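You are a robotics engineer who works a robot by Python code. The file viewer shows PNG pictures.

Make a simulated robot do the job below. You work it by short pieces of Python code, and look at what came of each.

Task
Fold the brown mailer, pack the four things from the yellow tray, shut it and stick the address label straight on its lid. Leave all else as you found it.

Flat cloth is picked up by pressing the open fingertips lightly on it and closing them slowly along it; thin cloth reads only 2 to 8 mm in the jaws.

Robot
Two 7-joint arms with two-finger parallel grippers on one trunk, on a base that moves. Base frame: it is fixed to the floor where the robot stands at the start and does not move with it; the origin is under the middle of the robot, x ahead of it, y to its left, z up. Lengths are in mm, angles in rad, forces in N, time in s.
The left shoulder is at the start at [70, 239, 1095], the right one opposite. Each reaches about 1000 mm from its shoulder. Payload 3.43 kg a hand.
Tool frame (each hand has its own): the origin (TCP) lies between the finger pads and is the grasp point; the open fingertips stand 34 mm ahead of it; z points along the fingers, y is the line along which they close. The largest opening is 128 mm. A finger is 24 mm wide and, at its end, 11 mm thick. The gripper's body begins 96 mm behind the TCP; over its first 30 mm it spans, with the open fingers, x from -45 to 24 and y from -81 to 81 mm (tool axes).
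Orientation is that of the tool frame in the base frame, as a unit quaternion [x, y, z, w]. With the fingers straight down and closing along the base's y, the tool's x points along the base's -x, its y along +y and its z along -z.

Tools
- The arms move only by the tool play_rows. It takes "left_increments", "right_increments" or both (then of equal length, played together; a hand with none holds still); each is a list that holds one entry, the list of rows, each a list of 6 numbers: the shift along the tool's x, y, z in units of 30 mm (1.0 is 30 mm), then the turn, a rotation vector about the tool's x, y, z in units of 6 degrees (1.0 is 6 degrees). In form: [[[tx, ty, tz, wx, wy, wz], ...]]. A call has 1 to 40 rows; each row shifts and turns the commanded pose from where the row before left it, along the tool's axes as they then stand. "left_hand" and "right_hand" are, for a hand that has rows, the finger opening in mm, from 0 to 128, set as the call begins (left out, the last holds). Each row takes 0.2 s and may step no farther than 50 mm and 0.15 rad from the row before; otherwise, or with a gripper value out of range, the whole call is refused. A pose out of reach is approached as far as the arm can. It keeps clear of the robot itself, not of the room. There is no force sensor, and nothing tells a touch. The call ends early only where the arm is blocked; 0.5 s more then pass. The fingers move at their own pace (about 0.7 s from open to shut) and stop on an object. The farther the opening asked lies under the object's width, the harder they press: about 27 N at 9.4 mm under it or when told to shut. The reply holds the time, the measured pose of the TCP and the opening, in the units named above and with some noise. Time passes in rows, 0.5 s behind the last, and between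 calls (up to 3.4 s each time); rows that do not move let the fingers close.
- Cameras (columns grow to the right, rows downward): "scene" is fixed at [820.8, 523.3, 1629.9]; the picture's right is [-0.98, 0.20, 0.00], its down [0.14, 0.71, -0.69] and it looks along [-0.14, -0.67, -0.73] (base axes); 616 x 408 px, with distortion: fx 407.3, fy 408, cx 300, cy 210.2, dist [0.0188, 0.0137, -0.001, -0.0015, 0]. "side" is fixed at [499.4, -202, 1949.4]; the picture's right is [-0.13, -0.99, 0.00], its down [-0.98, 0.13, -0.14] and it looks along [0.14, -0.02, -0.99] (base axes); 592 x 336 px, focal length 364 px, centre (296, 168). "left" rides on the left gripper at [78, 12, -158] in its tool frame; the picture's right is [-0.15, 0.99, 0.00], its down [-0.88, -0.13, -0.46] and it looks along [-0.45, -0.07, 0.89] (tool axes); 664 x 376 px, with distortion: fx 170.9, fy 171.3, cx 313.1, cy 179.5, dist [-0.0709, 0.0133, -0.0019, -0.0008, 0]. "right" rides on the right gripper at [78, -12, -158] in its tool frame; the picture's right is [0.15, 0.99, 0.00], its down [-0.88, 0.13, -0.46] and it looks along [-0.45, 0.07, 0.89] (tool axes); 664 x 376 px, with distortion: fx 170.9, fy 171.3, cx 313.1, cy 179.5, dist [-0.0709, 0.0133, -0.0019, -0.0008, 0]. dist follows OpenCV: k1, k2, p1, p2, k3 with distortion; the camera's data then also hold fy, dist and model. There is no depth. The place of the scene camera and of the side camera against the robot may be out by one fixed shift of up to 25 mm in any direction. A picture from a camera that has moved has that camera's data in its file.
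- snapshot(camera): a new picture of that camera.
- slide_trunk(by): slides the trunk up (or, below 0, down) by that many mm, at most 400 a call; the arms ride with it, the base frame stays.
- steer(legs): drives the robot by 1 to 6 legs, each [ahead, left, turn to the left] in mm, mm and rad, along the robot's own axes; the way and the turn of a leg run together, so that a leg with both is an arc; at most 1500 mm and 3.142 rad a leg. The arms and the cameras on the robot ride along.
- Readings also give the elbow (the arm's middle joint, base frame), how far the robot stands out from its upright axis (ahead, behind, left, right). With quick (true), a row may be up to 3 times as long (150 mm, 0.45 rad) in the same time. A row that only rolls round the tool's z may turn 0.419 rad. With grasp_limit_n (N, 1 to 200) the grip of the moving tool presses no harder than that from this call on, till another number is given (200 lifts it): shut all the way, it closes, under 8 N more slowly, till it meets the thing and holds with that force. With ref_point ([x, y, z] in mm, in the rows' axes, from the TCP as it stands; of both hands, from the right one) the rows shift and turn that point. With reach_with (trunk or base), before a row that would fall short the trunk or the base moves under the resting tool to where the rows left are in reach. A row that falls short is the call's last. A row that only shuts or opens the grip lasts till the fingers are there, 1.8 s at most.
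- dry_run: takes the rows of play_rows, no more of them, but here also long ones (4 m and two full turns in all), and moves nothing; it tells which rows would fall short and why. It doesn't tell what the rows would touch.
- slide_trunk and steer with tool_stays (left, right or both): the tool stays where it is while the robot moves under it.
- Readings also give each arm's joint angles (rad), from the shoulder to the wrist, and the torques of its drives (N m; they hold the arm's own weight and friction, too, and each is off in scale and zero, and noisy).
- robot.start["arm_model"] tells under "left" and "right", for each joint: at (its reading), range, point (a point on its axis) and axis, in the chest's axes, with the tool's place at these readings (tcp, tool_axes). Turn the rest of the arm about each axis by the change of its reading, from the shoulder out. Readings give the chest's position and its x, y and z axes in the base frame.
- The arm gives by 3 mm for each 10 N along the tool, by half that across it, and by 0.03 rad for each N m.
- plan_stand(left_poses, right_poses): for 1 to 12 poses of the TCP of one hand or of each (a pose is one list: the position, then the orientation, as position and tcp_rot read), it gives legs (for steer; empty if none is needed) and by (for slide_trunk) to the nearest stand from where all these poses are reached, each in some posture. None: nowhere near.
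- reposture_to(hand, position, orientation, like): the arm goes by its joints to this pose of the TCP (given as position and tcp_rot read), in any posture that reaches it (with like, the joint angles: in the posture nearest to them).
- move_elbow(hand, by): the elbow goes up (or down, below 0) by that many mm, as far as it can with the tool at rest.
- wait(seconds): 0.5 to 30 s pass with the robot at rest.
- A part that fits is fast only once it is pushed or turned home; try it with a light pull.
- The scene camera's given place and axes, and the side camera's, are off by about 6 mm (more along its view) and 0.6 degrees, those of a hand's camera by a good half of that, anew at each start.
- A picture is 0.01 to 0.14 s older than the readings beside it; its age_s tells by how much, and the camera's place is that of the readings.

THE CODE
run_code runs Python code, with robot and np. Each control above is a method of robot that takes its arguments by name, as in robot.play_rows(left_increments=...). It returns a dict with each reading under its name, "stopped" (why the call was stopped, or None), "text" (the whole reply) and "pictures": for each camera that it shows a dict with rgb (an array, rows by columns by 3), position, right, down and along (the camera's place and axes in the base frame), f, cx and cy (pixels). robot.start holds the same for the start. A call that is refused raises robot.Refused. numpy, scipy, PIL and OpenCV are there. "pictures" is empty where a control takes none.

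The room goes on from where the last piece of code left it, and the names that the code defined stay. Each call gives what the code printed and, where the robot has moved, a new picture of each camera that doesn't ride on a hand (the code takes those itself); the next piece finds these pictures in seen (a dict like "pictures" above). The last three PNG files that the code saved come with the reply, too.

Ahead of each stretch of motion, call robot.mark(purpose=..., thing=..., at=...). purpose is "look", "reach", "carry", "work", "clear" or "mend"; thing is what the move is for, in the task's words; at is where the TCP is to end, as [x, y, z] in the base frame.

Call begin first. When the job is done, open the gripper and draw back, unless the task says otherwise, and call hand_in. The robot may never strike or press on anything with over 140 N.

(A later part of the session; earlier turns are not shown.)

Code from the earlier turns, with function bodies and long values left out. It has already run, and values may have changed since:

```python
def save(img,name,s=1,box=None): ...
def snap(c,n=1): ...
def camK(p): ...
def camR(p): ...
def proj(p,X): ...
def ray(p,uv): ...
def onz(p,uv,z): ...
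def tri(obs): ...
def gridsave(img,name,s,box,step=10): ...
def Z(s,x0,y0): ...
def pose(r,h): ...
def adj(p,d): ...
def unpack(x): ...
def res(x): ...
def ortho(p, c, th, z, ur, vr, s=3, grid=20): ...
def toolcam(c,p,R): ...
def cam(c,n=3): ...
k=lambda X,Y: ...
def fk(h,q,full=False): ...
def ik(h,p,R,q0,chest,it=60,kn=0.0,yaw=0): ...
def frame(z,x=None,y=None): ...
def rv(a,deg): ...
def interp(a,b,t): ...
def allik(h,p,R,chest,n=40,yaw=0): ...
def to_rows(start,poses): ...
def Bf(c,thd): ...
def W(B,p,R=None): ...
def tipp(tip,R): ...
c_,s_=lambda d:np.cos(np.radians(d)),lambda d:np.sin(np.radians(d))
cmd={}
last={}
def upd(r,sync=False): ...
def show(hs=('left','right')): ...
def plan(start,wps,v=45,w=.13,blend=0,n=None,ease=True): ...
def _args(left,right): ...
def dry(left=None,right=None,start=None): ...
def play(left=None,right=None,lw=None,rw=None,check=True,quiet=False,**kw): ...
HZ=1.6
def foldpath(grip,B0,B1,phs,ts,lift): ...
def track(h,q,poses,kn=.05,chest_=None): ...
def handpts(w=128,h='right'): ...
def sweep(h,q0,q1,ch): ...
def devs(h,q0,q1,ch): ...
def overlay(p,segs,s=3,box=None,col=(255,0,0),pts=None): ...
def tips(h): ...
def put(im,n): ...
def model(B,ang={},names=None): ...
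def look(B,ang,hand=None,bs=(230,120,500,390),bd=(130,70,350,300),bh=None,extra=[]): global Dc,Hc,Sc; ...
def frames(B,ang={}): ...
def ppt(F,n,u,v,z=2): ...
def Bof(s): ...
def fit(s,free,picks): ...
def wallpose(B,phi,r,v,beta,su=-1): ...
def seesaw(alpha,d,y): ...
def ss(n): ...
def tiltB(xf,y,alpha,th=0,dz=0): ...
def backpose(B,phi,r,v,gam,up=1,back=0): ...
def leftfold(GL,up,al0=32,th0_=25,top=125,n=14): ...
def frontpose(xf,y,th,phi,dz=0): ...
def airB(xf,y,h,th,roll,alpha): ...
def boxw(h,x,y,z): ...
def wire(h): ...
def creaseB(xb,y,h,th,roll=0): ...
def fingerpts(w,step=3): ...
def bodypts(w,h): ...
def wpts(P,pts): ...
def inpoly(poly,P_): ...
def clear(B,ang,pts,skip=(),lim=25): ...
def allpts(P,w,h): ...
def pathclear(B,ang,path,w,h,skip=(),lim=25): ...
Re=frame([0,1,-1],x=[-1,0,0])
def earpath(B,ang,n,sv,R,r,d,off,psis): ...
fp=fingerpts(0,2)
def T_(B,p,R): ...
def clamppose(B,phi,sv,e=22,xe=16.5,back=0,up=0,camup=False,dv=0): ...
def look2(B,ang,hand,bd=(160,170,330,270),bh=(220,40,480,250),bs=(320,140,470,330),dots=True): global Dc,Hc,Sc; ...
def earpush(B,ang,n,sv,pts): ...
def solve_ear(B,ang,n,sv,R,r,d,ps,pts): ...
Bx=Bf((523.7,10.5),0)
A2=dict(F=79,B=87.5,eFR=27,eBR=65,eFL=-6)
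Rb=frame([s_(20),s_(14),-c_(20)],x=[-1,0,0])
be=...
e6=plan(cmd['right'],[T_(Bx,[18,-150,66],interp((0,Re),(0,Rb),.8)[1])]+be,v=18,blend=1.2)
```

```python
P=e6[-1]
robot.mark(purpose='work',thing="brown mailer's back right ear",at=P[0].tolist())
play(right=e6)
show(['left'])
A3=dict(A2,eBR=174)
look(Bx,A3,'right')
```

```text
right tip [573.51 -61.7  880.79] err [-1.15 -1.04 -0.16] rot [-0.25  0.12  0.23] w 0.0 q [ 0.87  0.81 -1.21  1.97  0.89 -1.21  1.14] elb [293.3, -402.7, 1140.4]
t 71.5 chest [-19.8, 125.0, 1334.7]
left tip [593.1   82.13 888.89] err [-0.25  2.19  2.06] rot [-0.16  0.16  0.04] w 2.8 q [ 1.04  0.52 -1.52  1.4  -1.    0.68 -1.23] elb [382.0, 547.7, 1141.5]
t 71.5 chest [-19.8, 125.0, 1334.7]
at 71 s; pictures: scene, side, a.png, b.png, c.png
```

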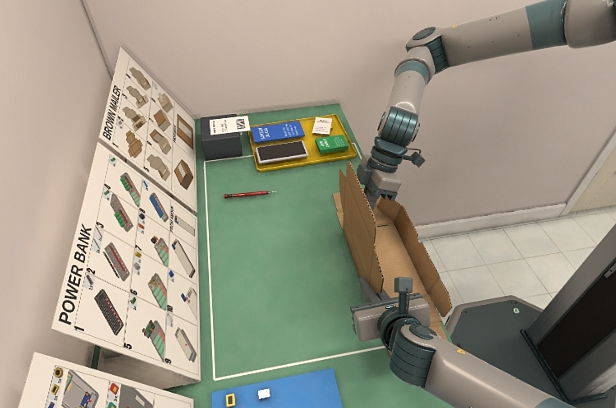

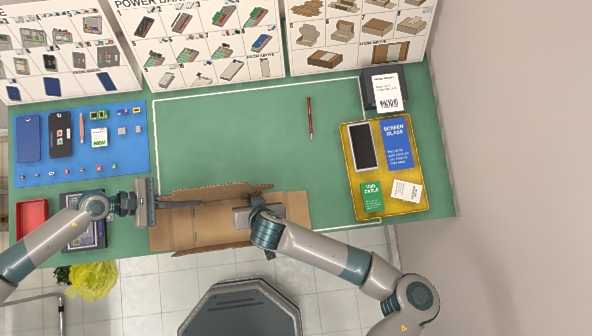

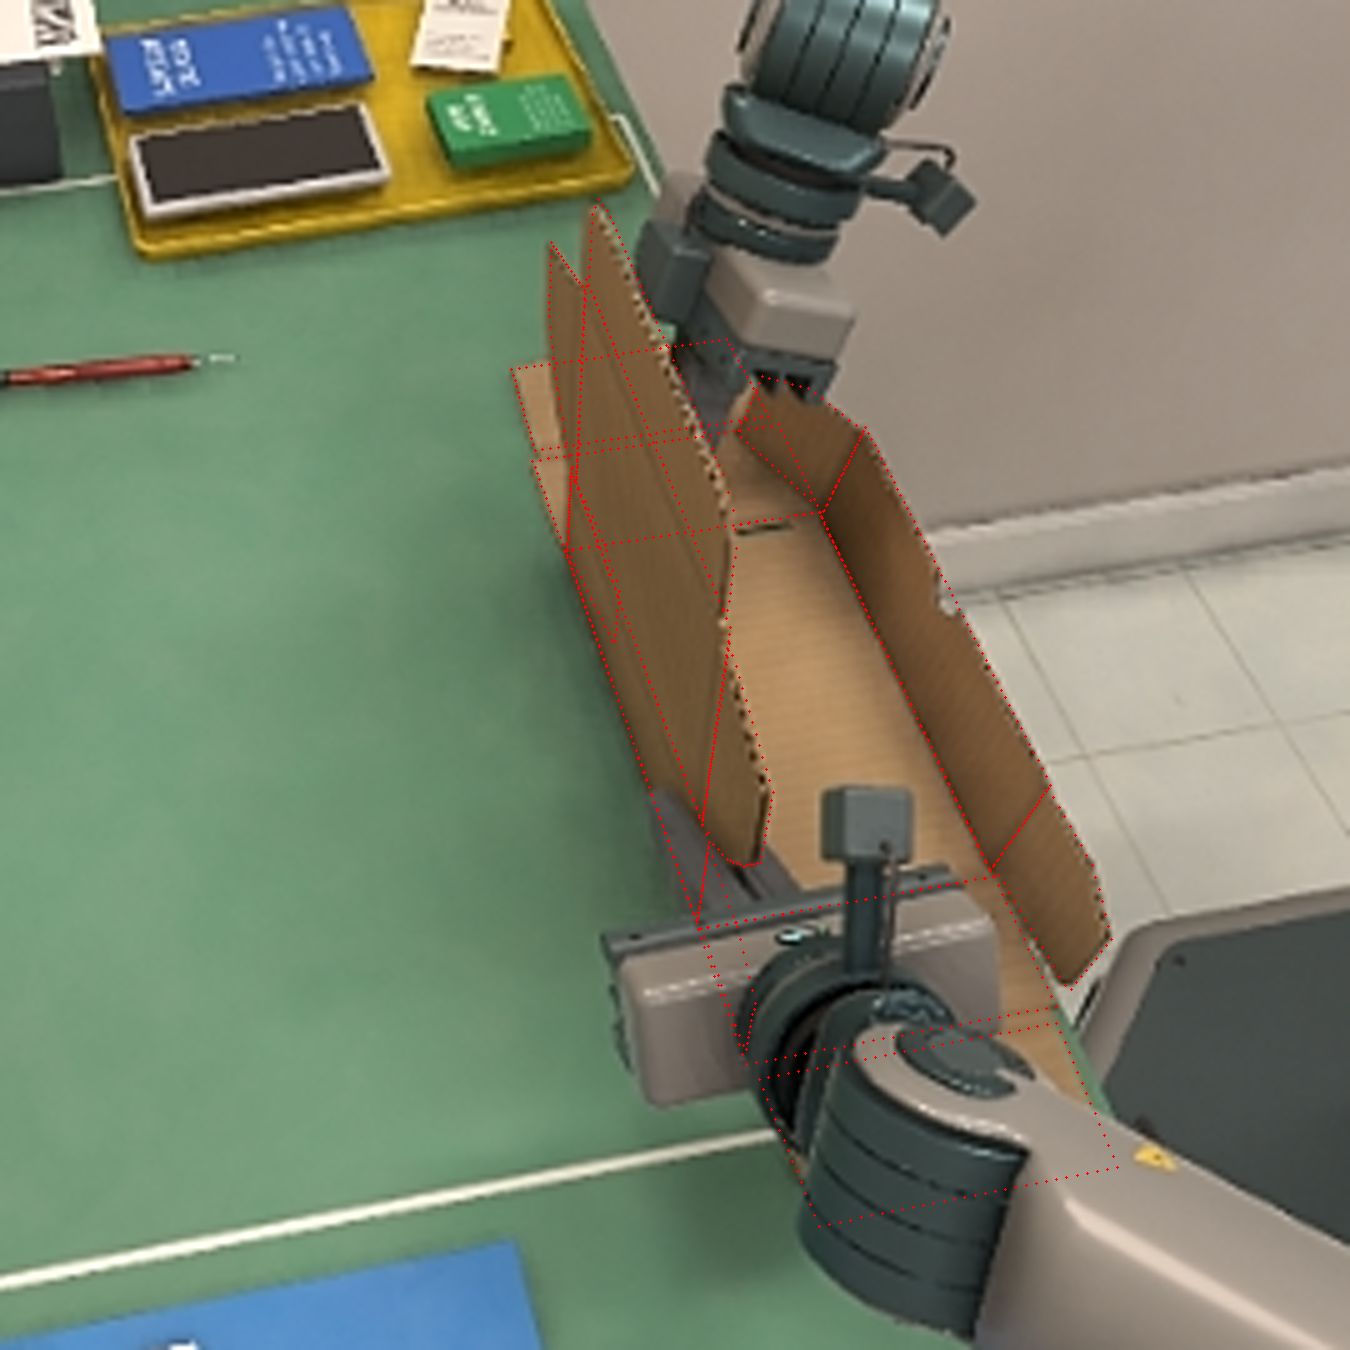

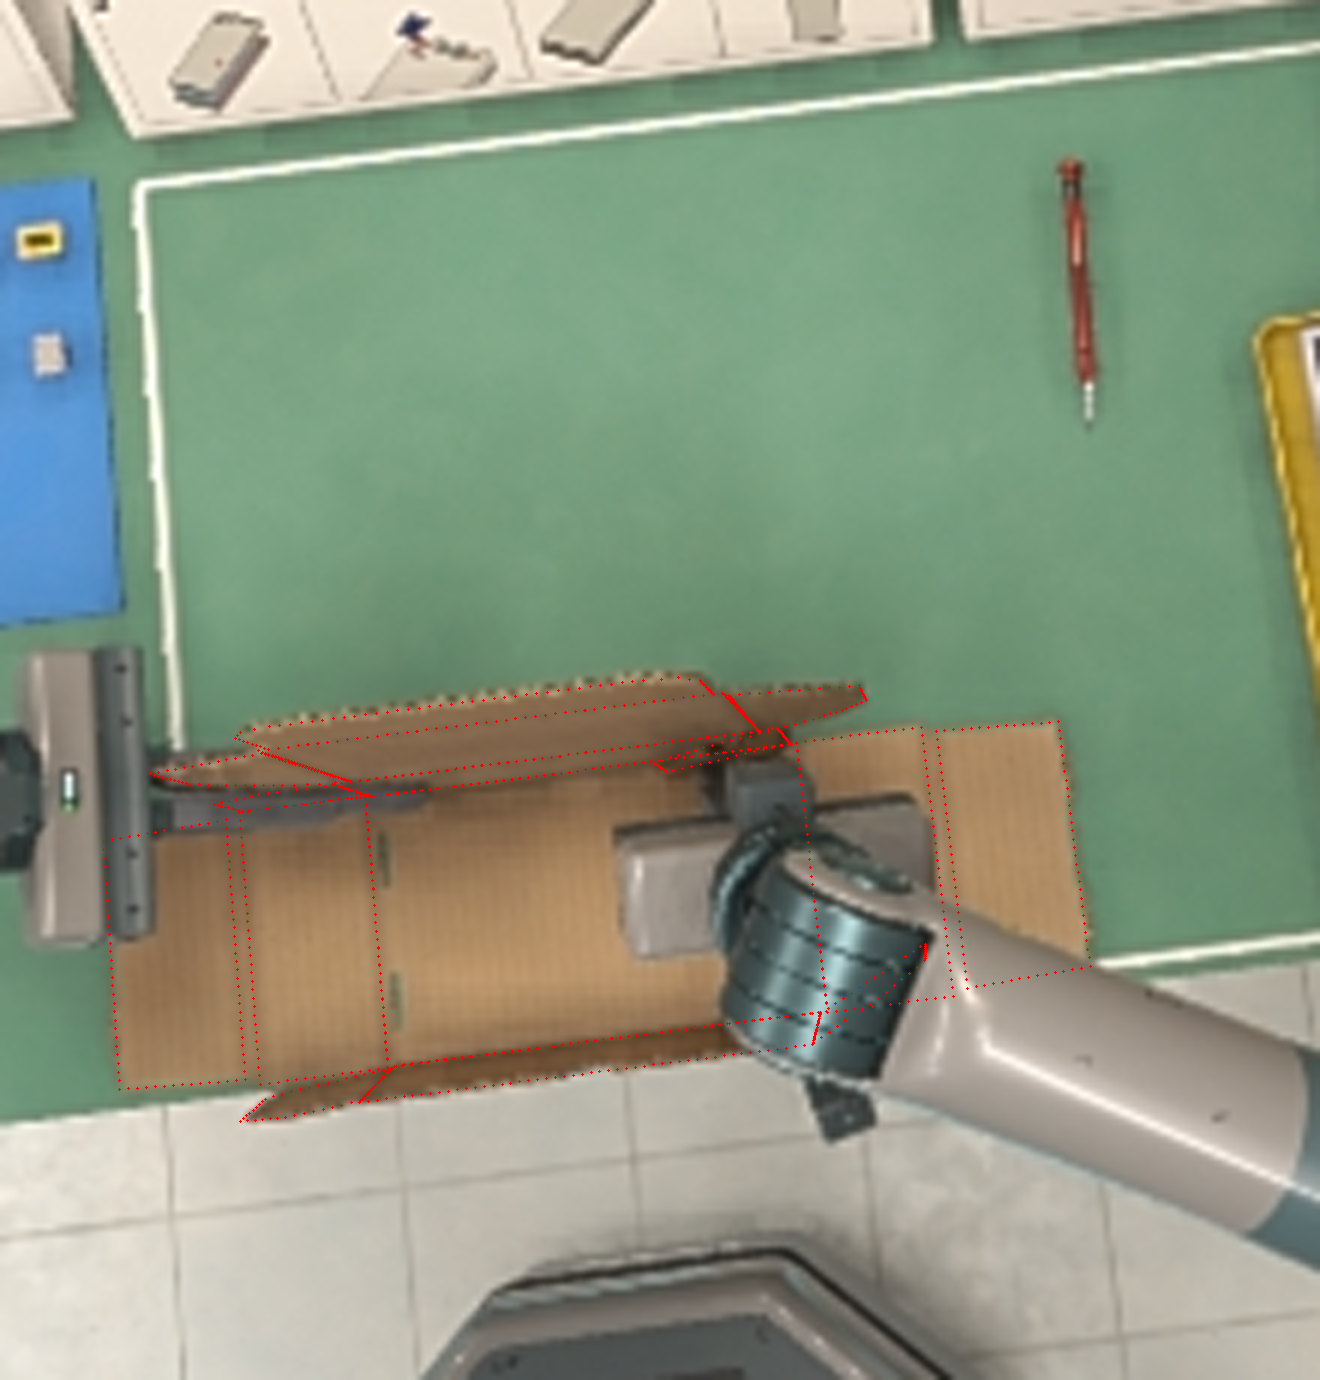

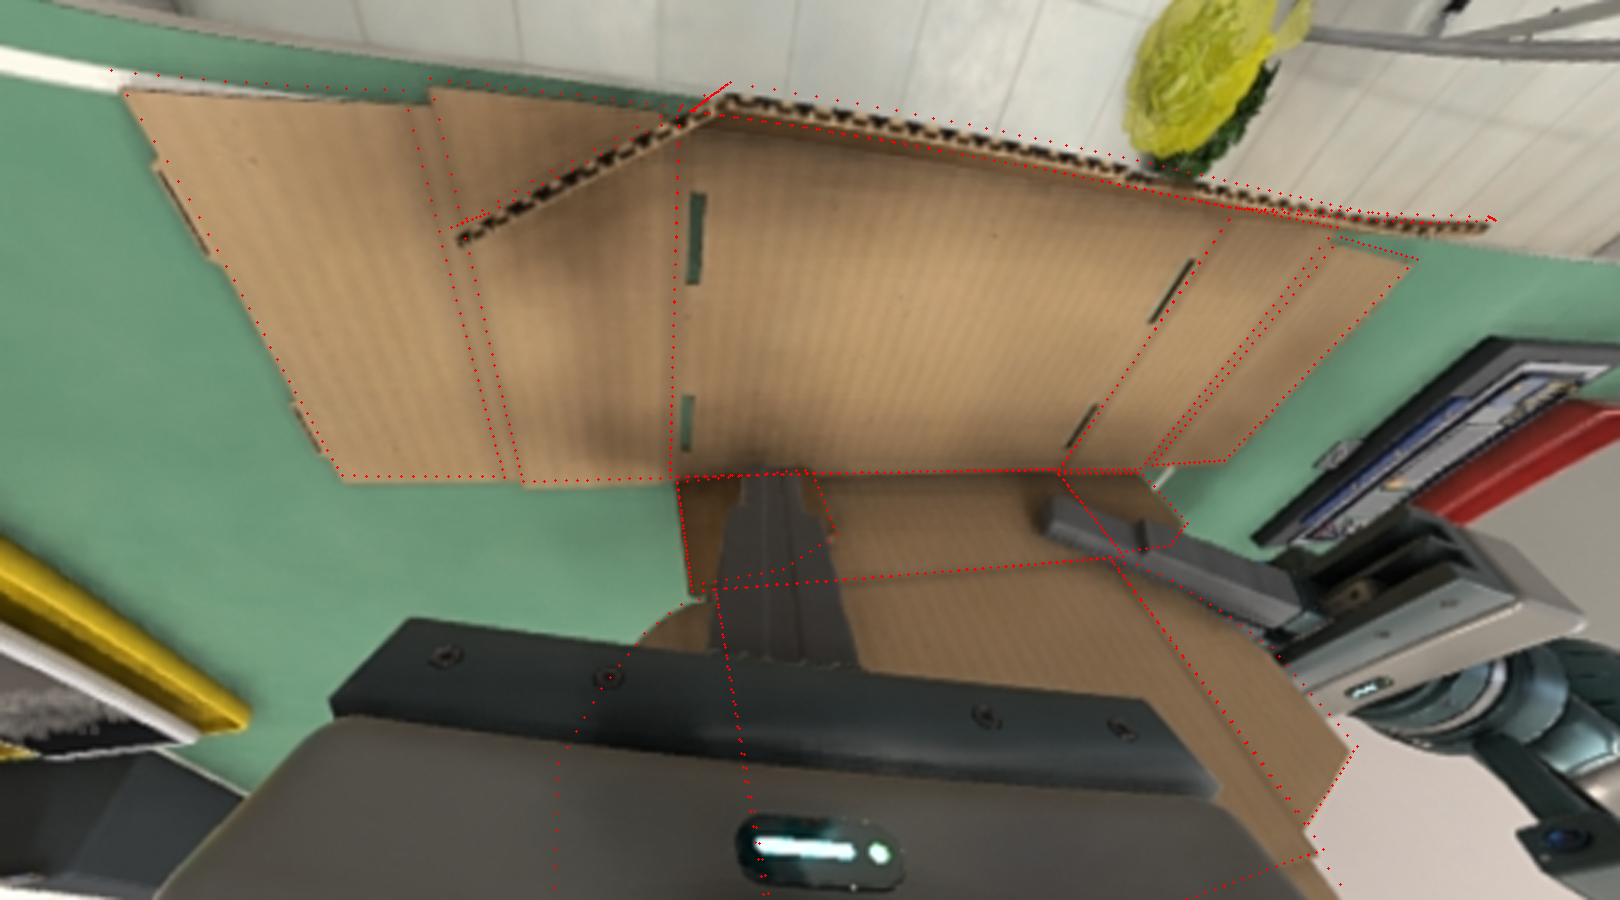

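```python
def loc(P,B=None):
    B=B or Bx; return np.round(B[1].T@(P[0]+34*P[1][:,2]-B[0]),1)
print(loc(cmd['right']))
def wallp(B,phi,r,v,n,beta=28):
    P=wallpose(B,phi,r,v,beta); return (P[0]-n*P[1][:,1],P[1])
w=56
Rw=wallp(Bx,86,22,-72,0)[1]
Rb_=cmd['right'][1]
mid=lambda t: interp((np.zeros(3),Rb_),(np.zeros(3),Rw),t)[1]
a1=T_(Bx,(28,-74,72),mid(.08))
a2=T_(Bx,(-25,-105,92),mid(.5))
a3=T_(Bx,(-100,-150,80),mid(.95))
# inner face n_i -> centre n = n_i-w/2
sw=[(-14,-156),(8,-150),(22,-140),(32,-124),(35,-108),(35,-90),(32,-72)]
S=[wallp(Bx,86,22,v,ni-w/2) for ni,v in sw]
f1=plan(cmd['right'],[a1,a2,a3,S[0]],v=40,w=.14,blend=1.5)
f2=plan(S[0],S[1:],v=20,blend=1)
inner=fingerpts(w,2); inner=inner[inner[:,1]<0]; outer=fingerpts(w,2); outer=outer[outer[:,1]>0]
A4=dict(A2,eBR=88)
for P in f1: print(loc(P),clear(Bx,A4,allpts(P,w,'right')))
for P in f2: print(loc(P),earpush(Bx,dict(A4,F=82),'F',-1,wpts(P,inner)),earpush(Bx,dict(A4,F=92),'F',-1,wpts(P,inner)),clear(Bx,A4,allpts(P,w,'right'),skip=('eFR',)))
f3=[wallp(Bx,ph,22,-72,1.5) for ph in (88,96,104,112)]
for P,ph in zip(f3,(88,96,104,112)): print(loc(P),clear(Bx,dict(A4,F=ph,eFR=176),allpts(P,6,'right'),skip=('eFR','F')))
print(dry(right=f1+f2+f3))
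Q,e,m,dq,EL=track('right',np.array(last['right_joint angles']),f1+f2+f3); print(e,m,dq,EL[:,1].min(),Q[-1])
```

```text
[ 51.1 -71.1  32.3]
[ 44.9 -71.9  43. ] {'B': 10.8, 'eBR': 0.1, 'lid': 16.3, 'dR': 21.4}
[ 32.1 -74.1  63.4] {'B': 21.9, 'eBR': 0.2, 'lid': 23.4, 'dR': 23.9}
[ 18.9 -79.4  75.6] {'eBR': 9.3}
[  8.6 -85.4  79.5] {'eBR': 16.7}
[ -1.8 -91.4  83.5] {'eBR': 24.1}
[-12.3 -97.5  87.4] {}
[ -23.2 -103.9   90.6] {}
[ -35.9 -111.4   90.3] {}
[ -49.6 -119.4   88.2] {'F': 22.5, 'eFR': 23.6}
[ -63.3 -127.6   86. ] {}
[ -77.1 -135.9   83.8] {'eFR': 21.5}
[ -90.9 -144.4   81.3] {'eFR': 22.8}
[-103.7 -152.2   57.4] {'eFR': 6.9}
[-107.9 -154.8   32.8] {'eFR': 13.5}
[-109.9 -156.    20.6] {'eFR': 17.8, 'oR': 16.5, 'iR': 21.1, 'table': 17.7}
[-104.1 -154.4   21. ] (9, 39, 27) (3, 60, 17) {'oR': 16.5, 'iR': 21.4, 'table': 17.7}
[ -92.3 -150.9   21.9] (28, 39, 27) (21, 37, 29) {'oR': 16.6, 'iR': 23.8, 'table': 18.2}
[ -76.7 -141.3   22.9] (54, 41, 25) (50, 37, 31) {'oR': 17.7, 'table': 19.3}
[ -66.1 -126.4   23.7] (78, 44, 25) (77, 39, 32) {'F': 24.7, 'oR': 18.4, 'table': 20.0}
[ -61.6 -108.6   24. ] (104, 37, 25) (106, 32, 31) {'base': 21.6, 'F': 15.9, 'oR': 18.7, 'table': 20.3}
[-61.5 -90.2  24. ] (127, 45, 25) (131, 41, 31) {'base': 18.7, 'F': 13.7, 'oR': 20.2, 'table': 20.3}
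[-63.  -78.   23.9] (139, 52, 25) (144, 48, 31) {'base': 18.6, 'F': 15.3, 'table': 20.2}
[-64.  -72.   23.8] (144, 56, 25) (148, 53, 31) {'base': 18.6, 'F': 16.3, 'table': 20.2}
[-65.8 -72.   23.6] {'base': 16.4, 'table': 17.9}
[-62.7 -72.   23.3] {'base': 14.7, 'table': 16.3}
[-59.7 -72.   22.6] {'base': 12.1, 'table': 13.7}
[-56.9 -72.   21.4] {'base': 9.4, 'dR': 10.8, 'table': 11.0}
every row is in reach
1.0644141653834998e-06 0.3439249212882527 0.1792605516253835 -508.54412781915846 [ 0.96  0.83 -1.33  1.65  1.77 -1.31 -0.8 ]
at 71 s; pictures: scene, side
```

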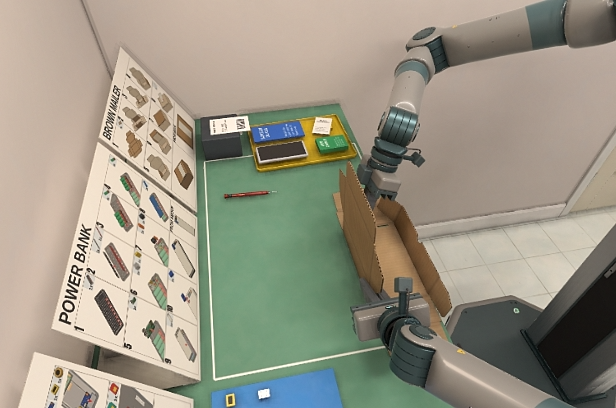

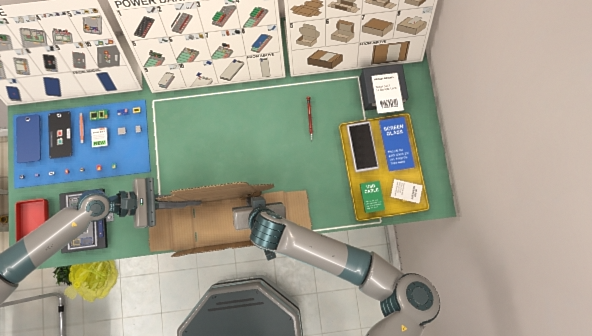

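```python
a3=T_(Bx,(-104,-158,78),mid(.95))
f1=plan(cmd['right'],[a1,a2,a3,S[0]],v=40,w=.14,blend=1.5)
k=7
robot.mark(purpose='reach',thing="brown mailer's front right ear",at=S[0][0].tolist())
play(right=f1[:k])
A4=dict(A2,eBR=88)
look(Bx,A4,'right',bh=(150,20,520,260))
```

```text
right tip [500.79 -93.91 938.26] err [ 0.03 -0.6  -0.92] rot [0.03 0.09 0.11] w 0.0 q [ 0.95  1.08 -1.27  2.17  1.17 -1.02  0.32] elb [236.0, -475.2, 1208.9]
t 73.4 chest [-22.5, 124.9, 1333.8]
at 73 s; pictures: scene, side, a.png, b.png, c.png
```

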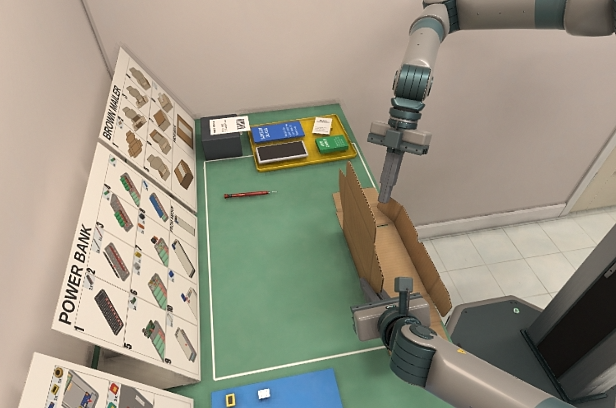

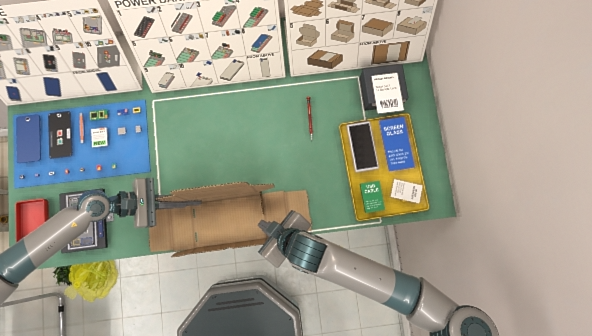

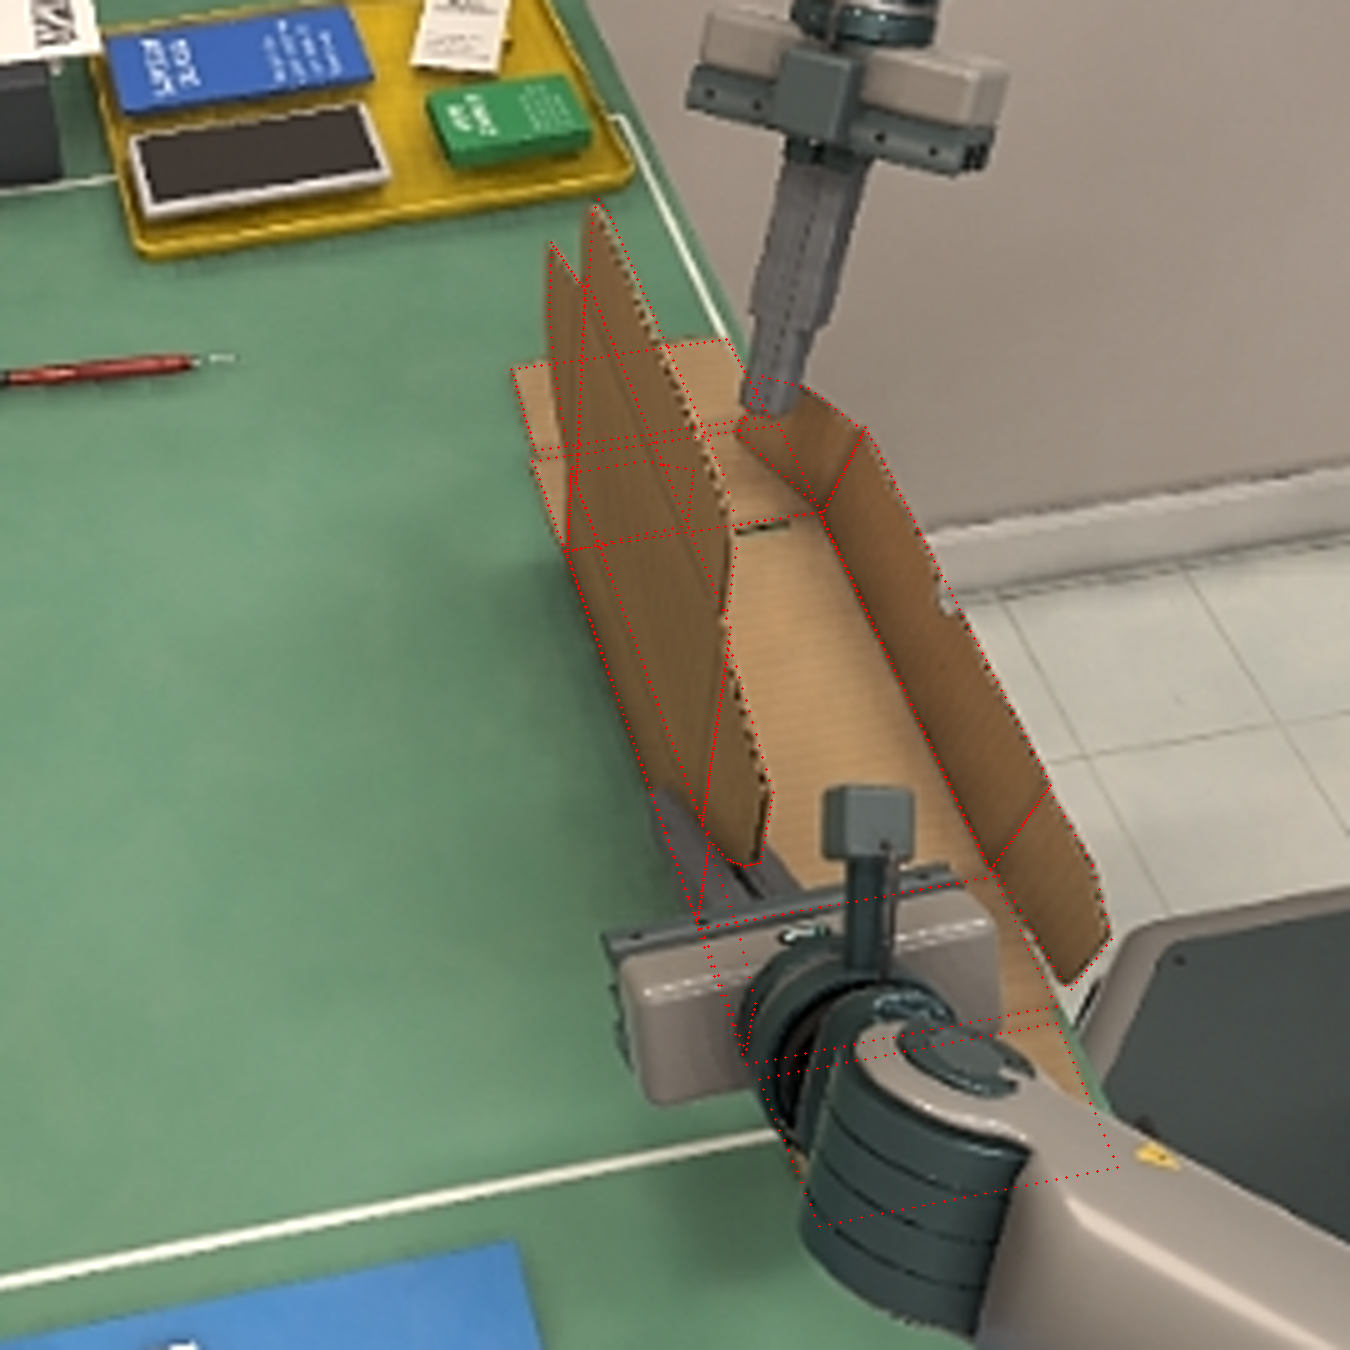

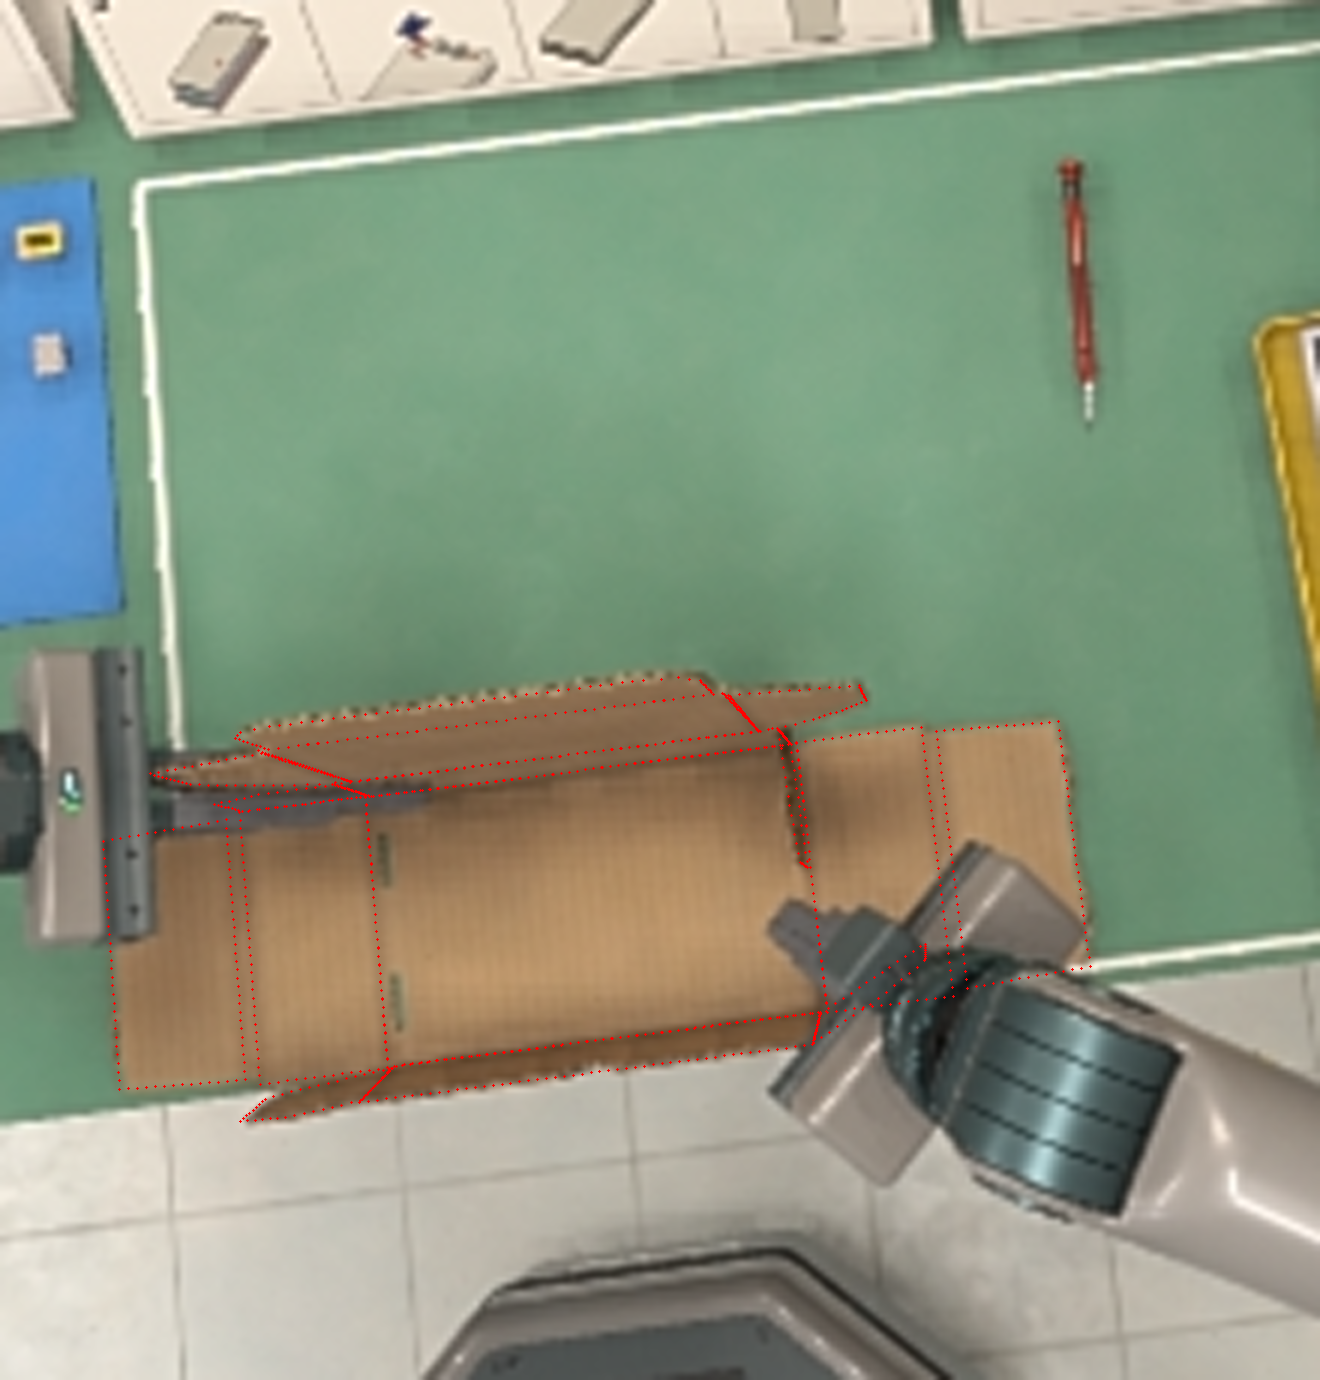

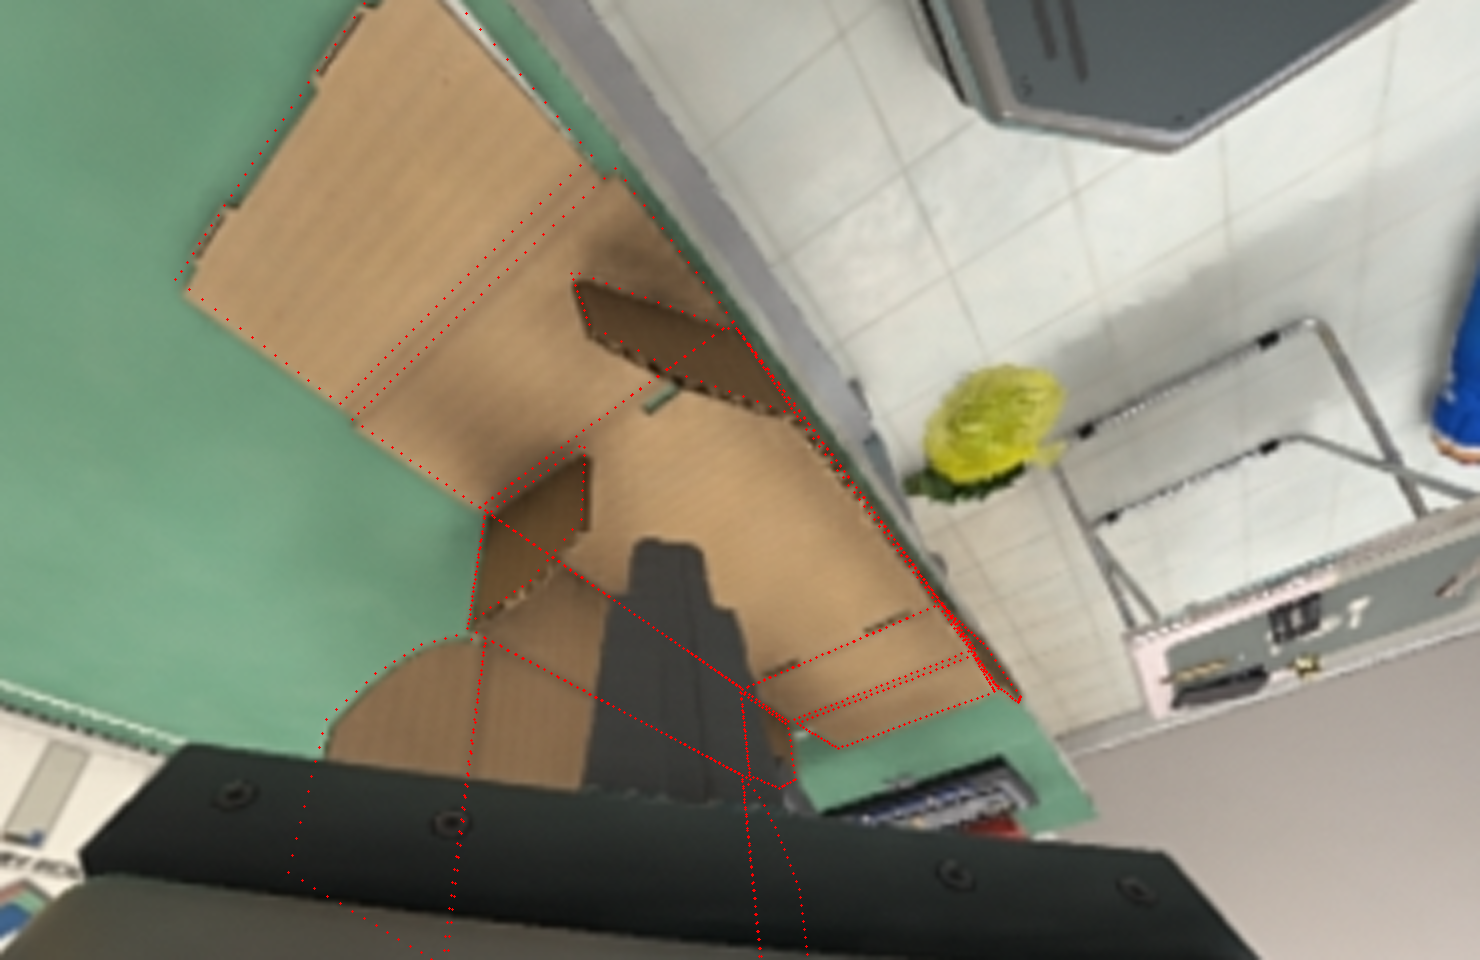

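```python
f1b=plan(cmd['right'],[a3,S[0]],v=40,w=.14,blend=1)
print(pathclear(Bx,A4,f1b,56,'right'))
f2=plan(S[0],S[1:],v=18,blend=1)
robot.mark(purpose='work',thing="brown mailer's front right ear",at=S[-1][0].tolist())
play(right=f1b+f2,rw=56)
A5=dict(A4,eFR=146,F=82)
look(Bx,A5,'right',bh=(150,20,520,260))
```

```text
{'F': 22.2, 'eFR': 11.9, 'oR': 16.5, 'iR': 21.1, 'table': 17.7}
right tip [459.34 -63.59 873.38] err [-0.26 -2.14  0.83] rot [0.09 0.05 0.1 ] w 56.3 q [ 0.92  1.01 -1.39  2.05  1.31 -0.94 -0.63] elb [251.5, -461.8, 1187.8]
t 77.8 chest [-20.2, 125.1, 1335.4]
at 78 s; pictures: scene, side, a.png, b.png, c.png
```

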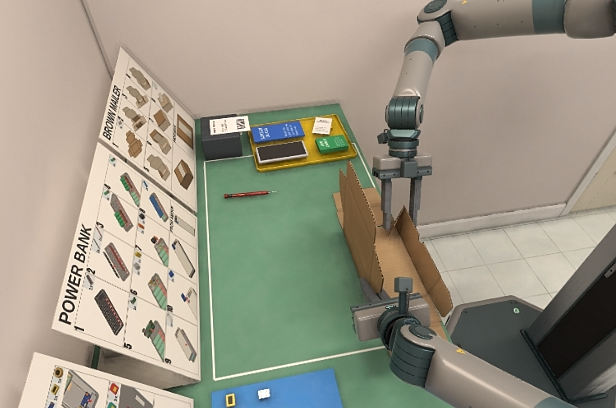

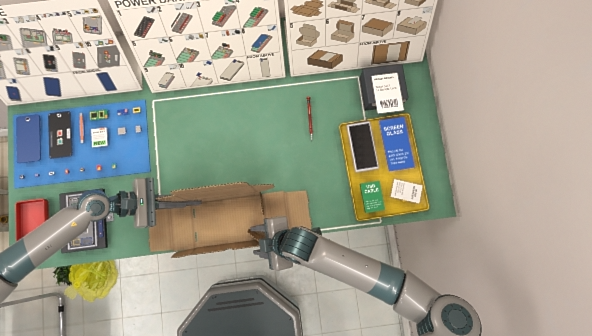

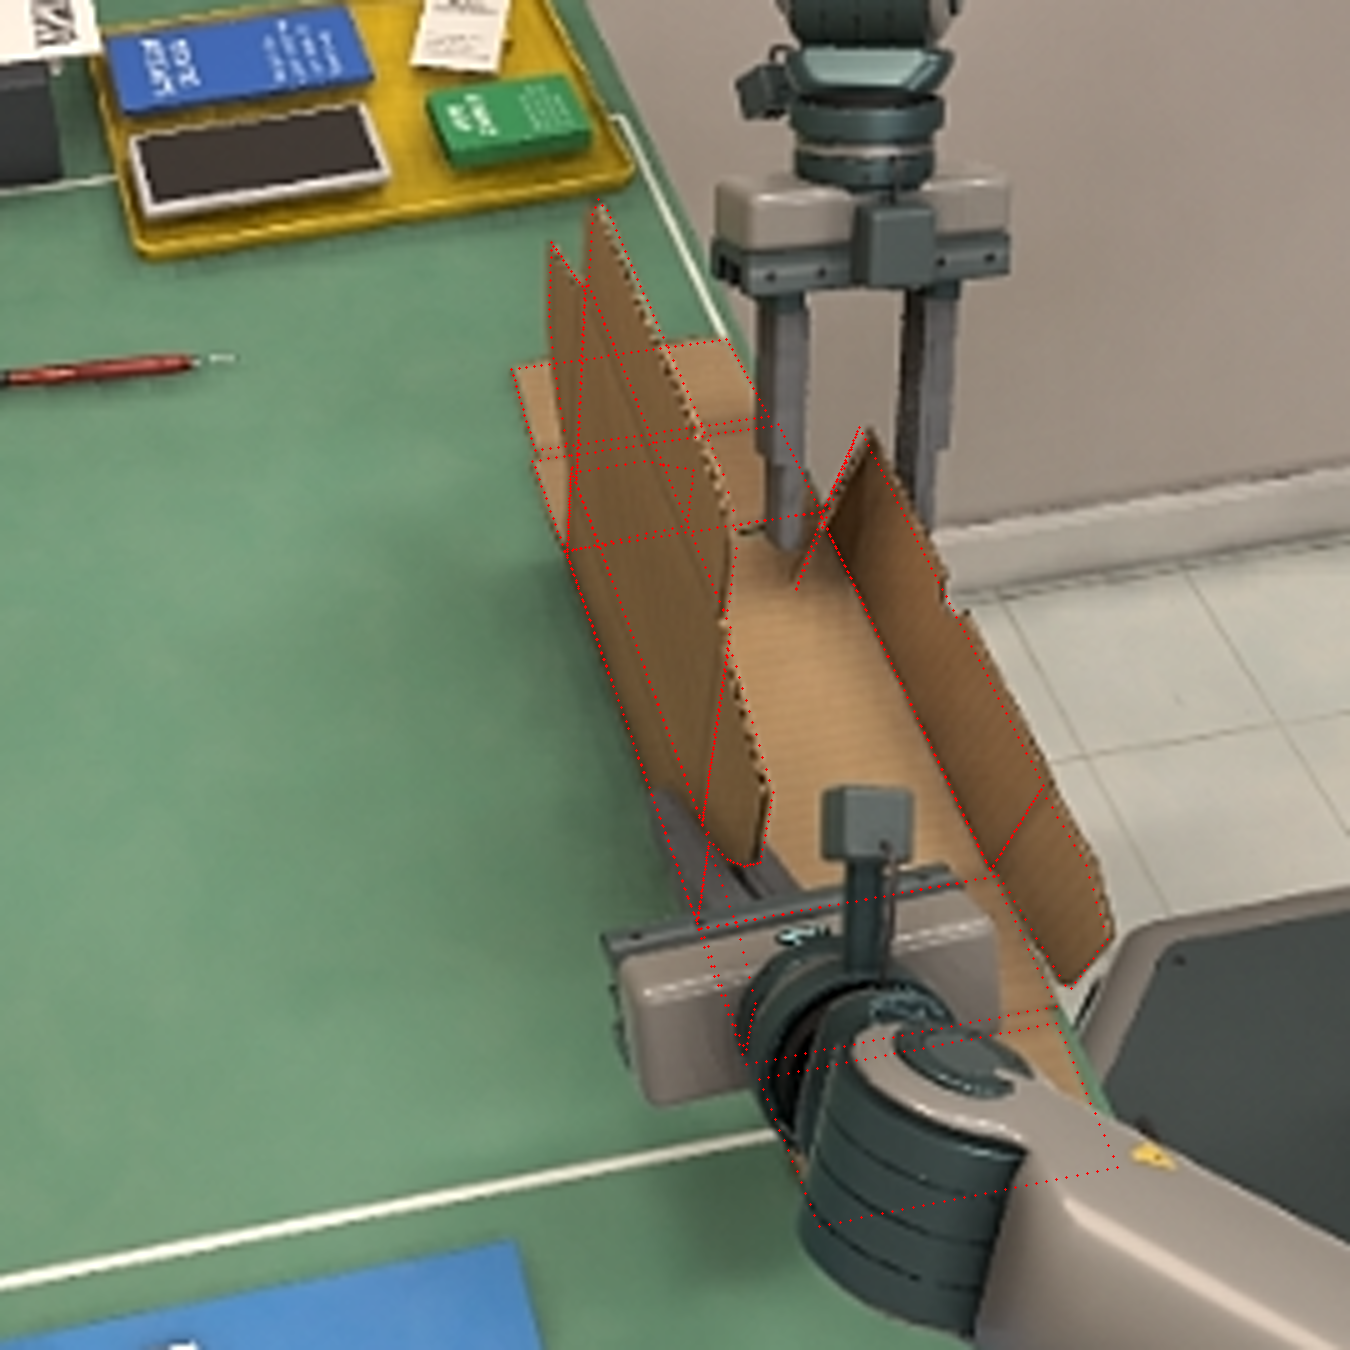

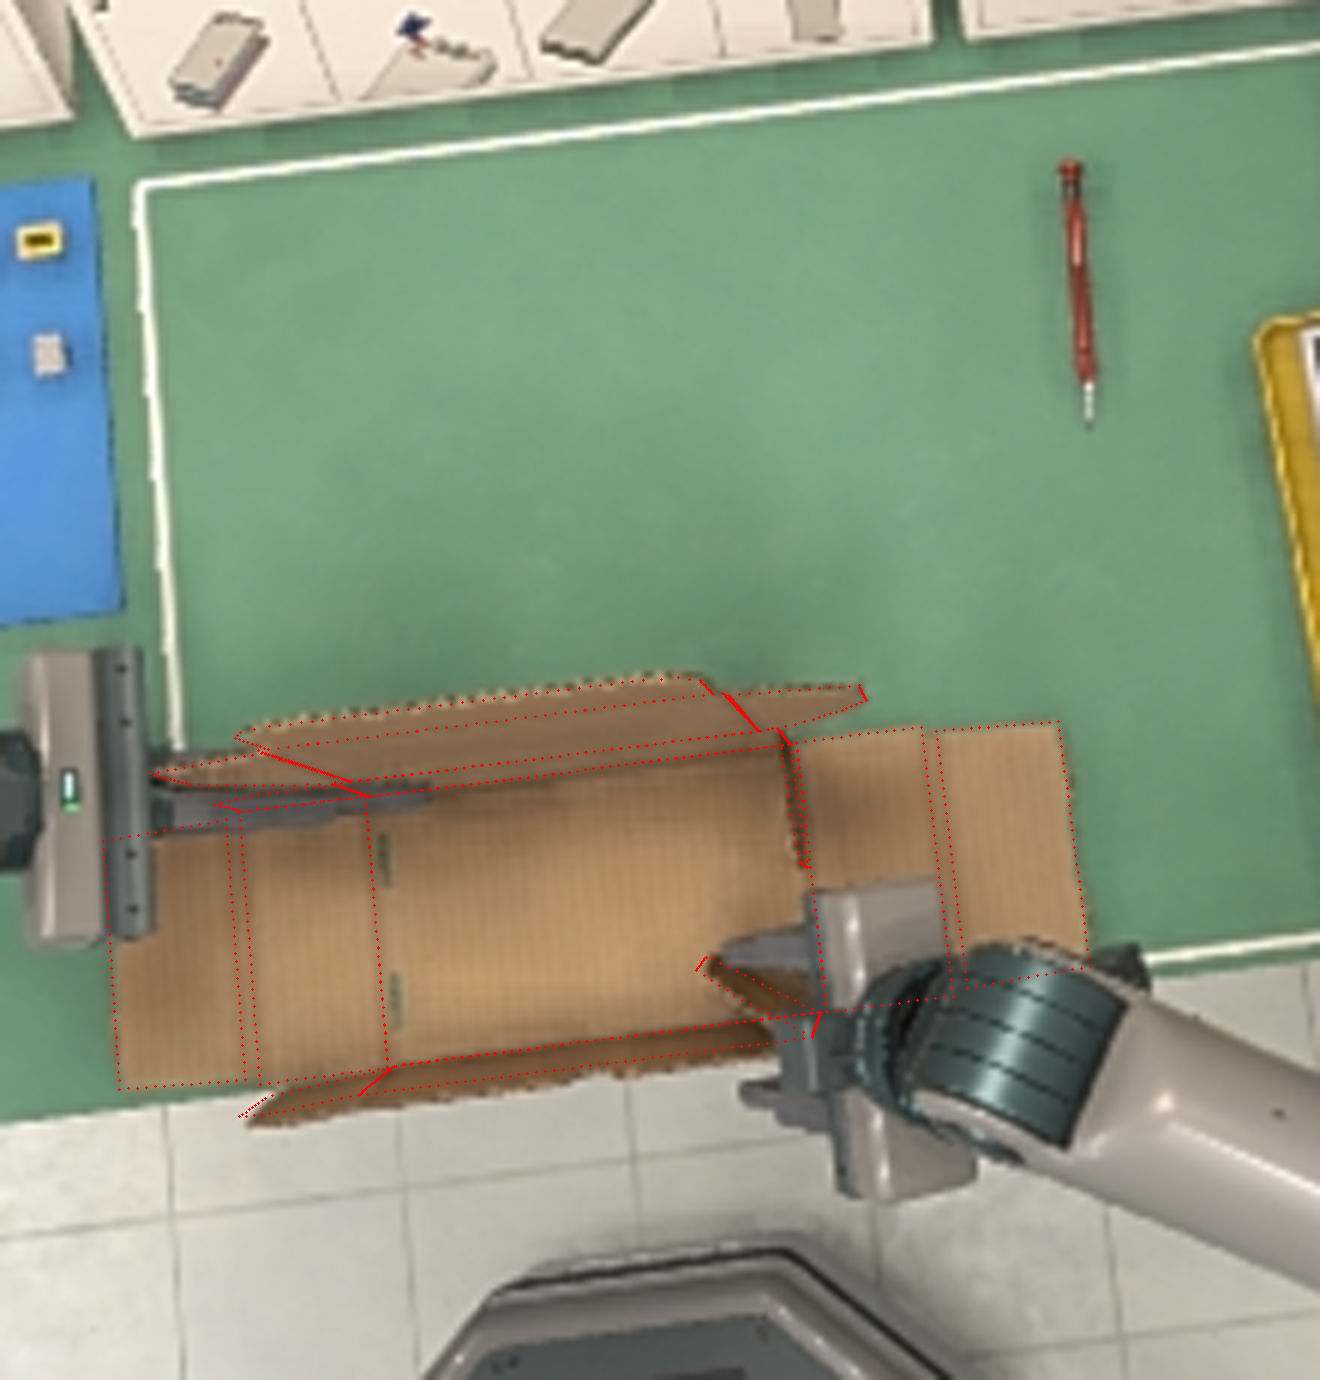

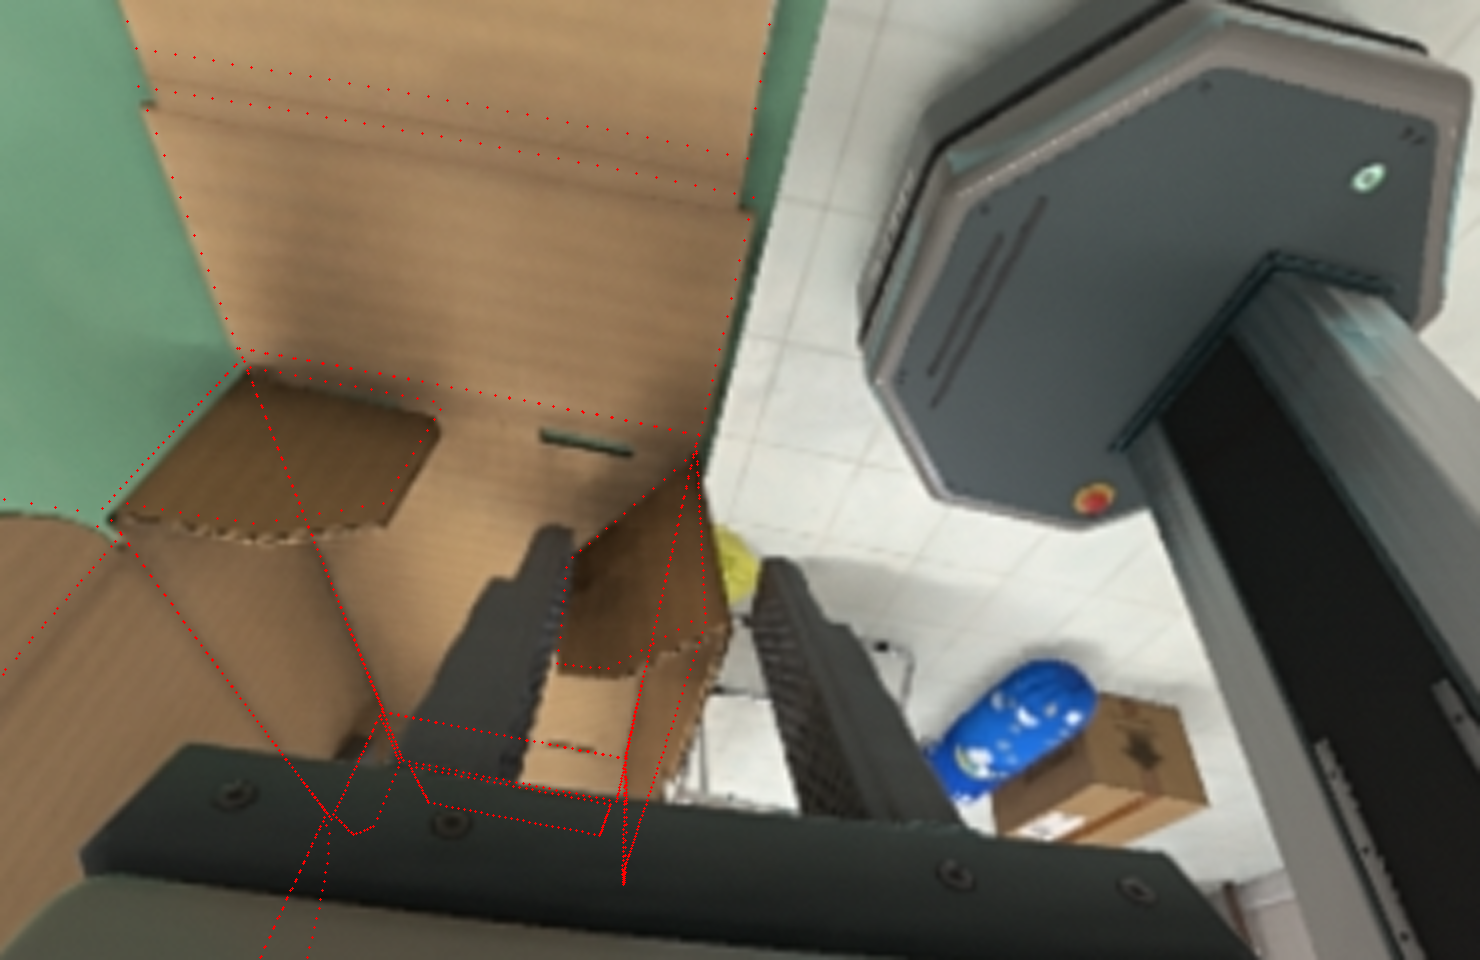

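```python
P0_=wallp(Bx,86,22,-71,1.5)
robot.mark(purpose='work',thing="brown mailer's front right ear and front wall",at=wallp(Bx,108,22,-71,1.5)[0].tolist())
g1=plan(cmd['right'],[P0_],n=3)+plan(P0_,[wallp(Bx,ph,22,-71,1.5) for ph in (94,101,108)],w=.11)
play(right=g1,rw=6)
A6=dict(A4,eFR=176,F=108)
look(Bx,A6,'right',bh=(150,20,520,260))
```

```text
right tip [464.08 -61.39 872.33] err [-1.8  -0.94  1.69] rot [ 0.   -0.75 -0.31] w 10.8 q [ 0.99  0.87 -1.38  1.75  1.72 -1.21 -0.77] elb [299.3, -422.9, 1178.8]
t 80.8 chest [-20.4, 125.3, 1335.5]
at 81 s; pictures: scene, side, a.png, b.png, c.png
```

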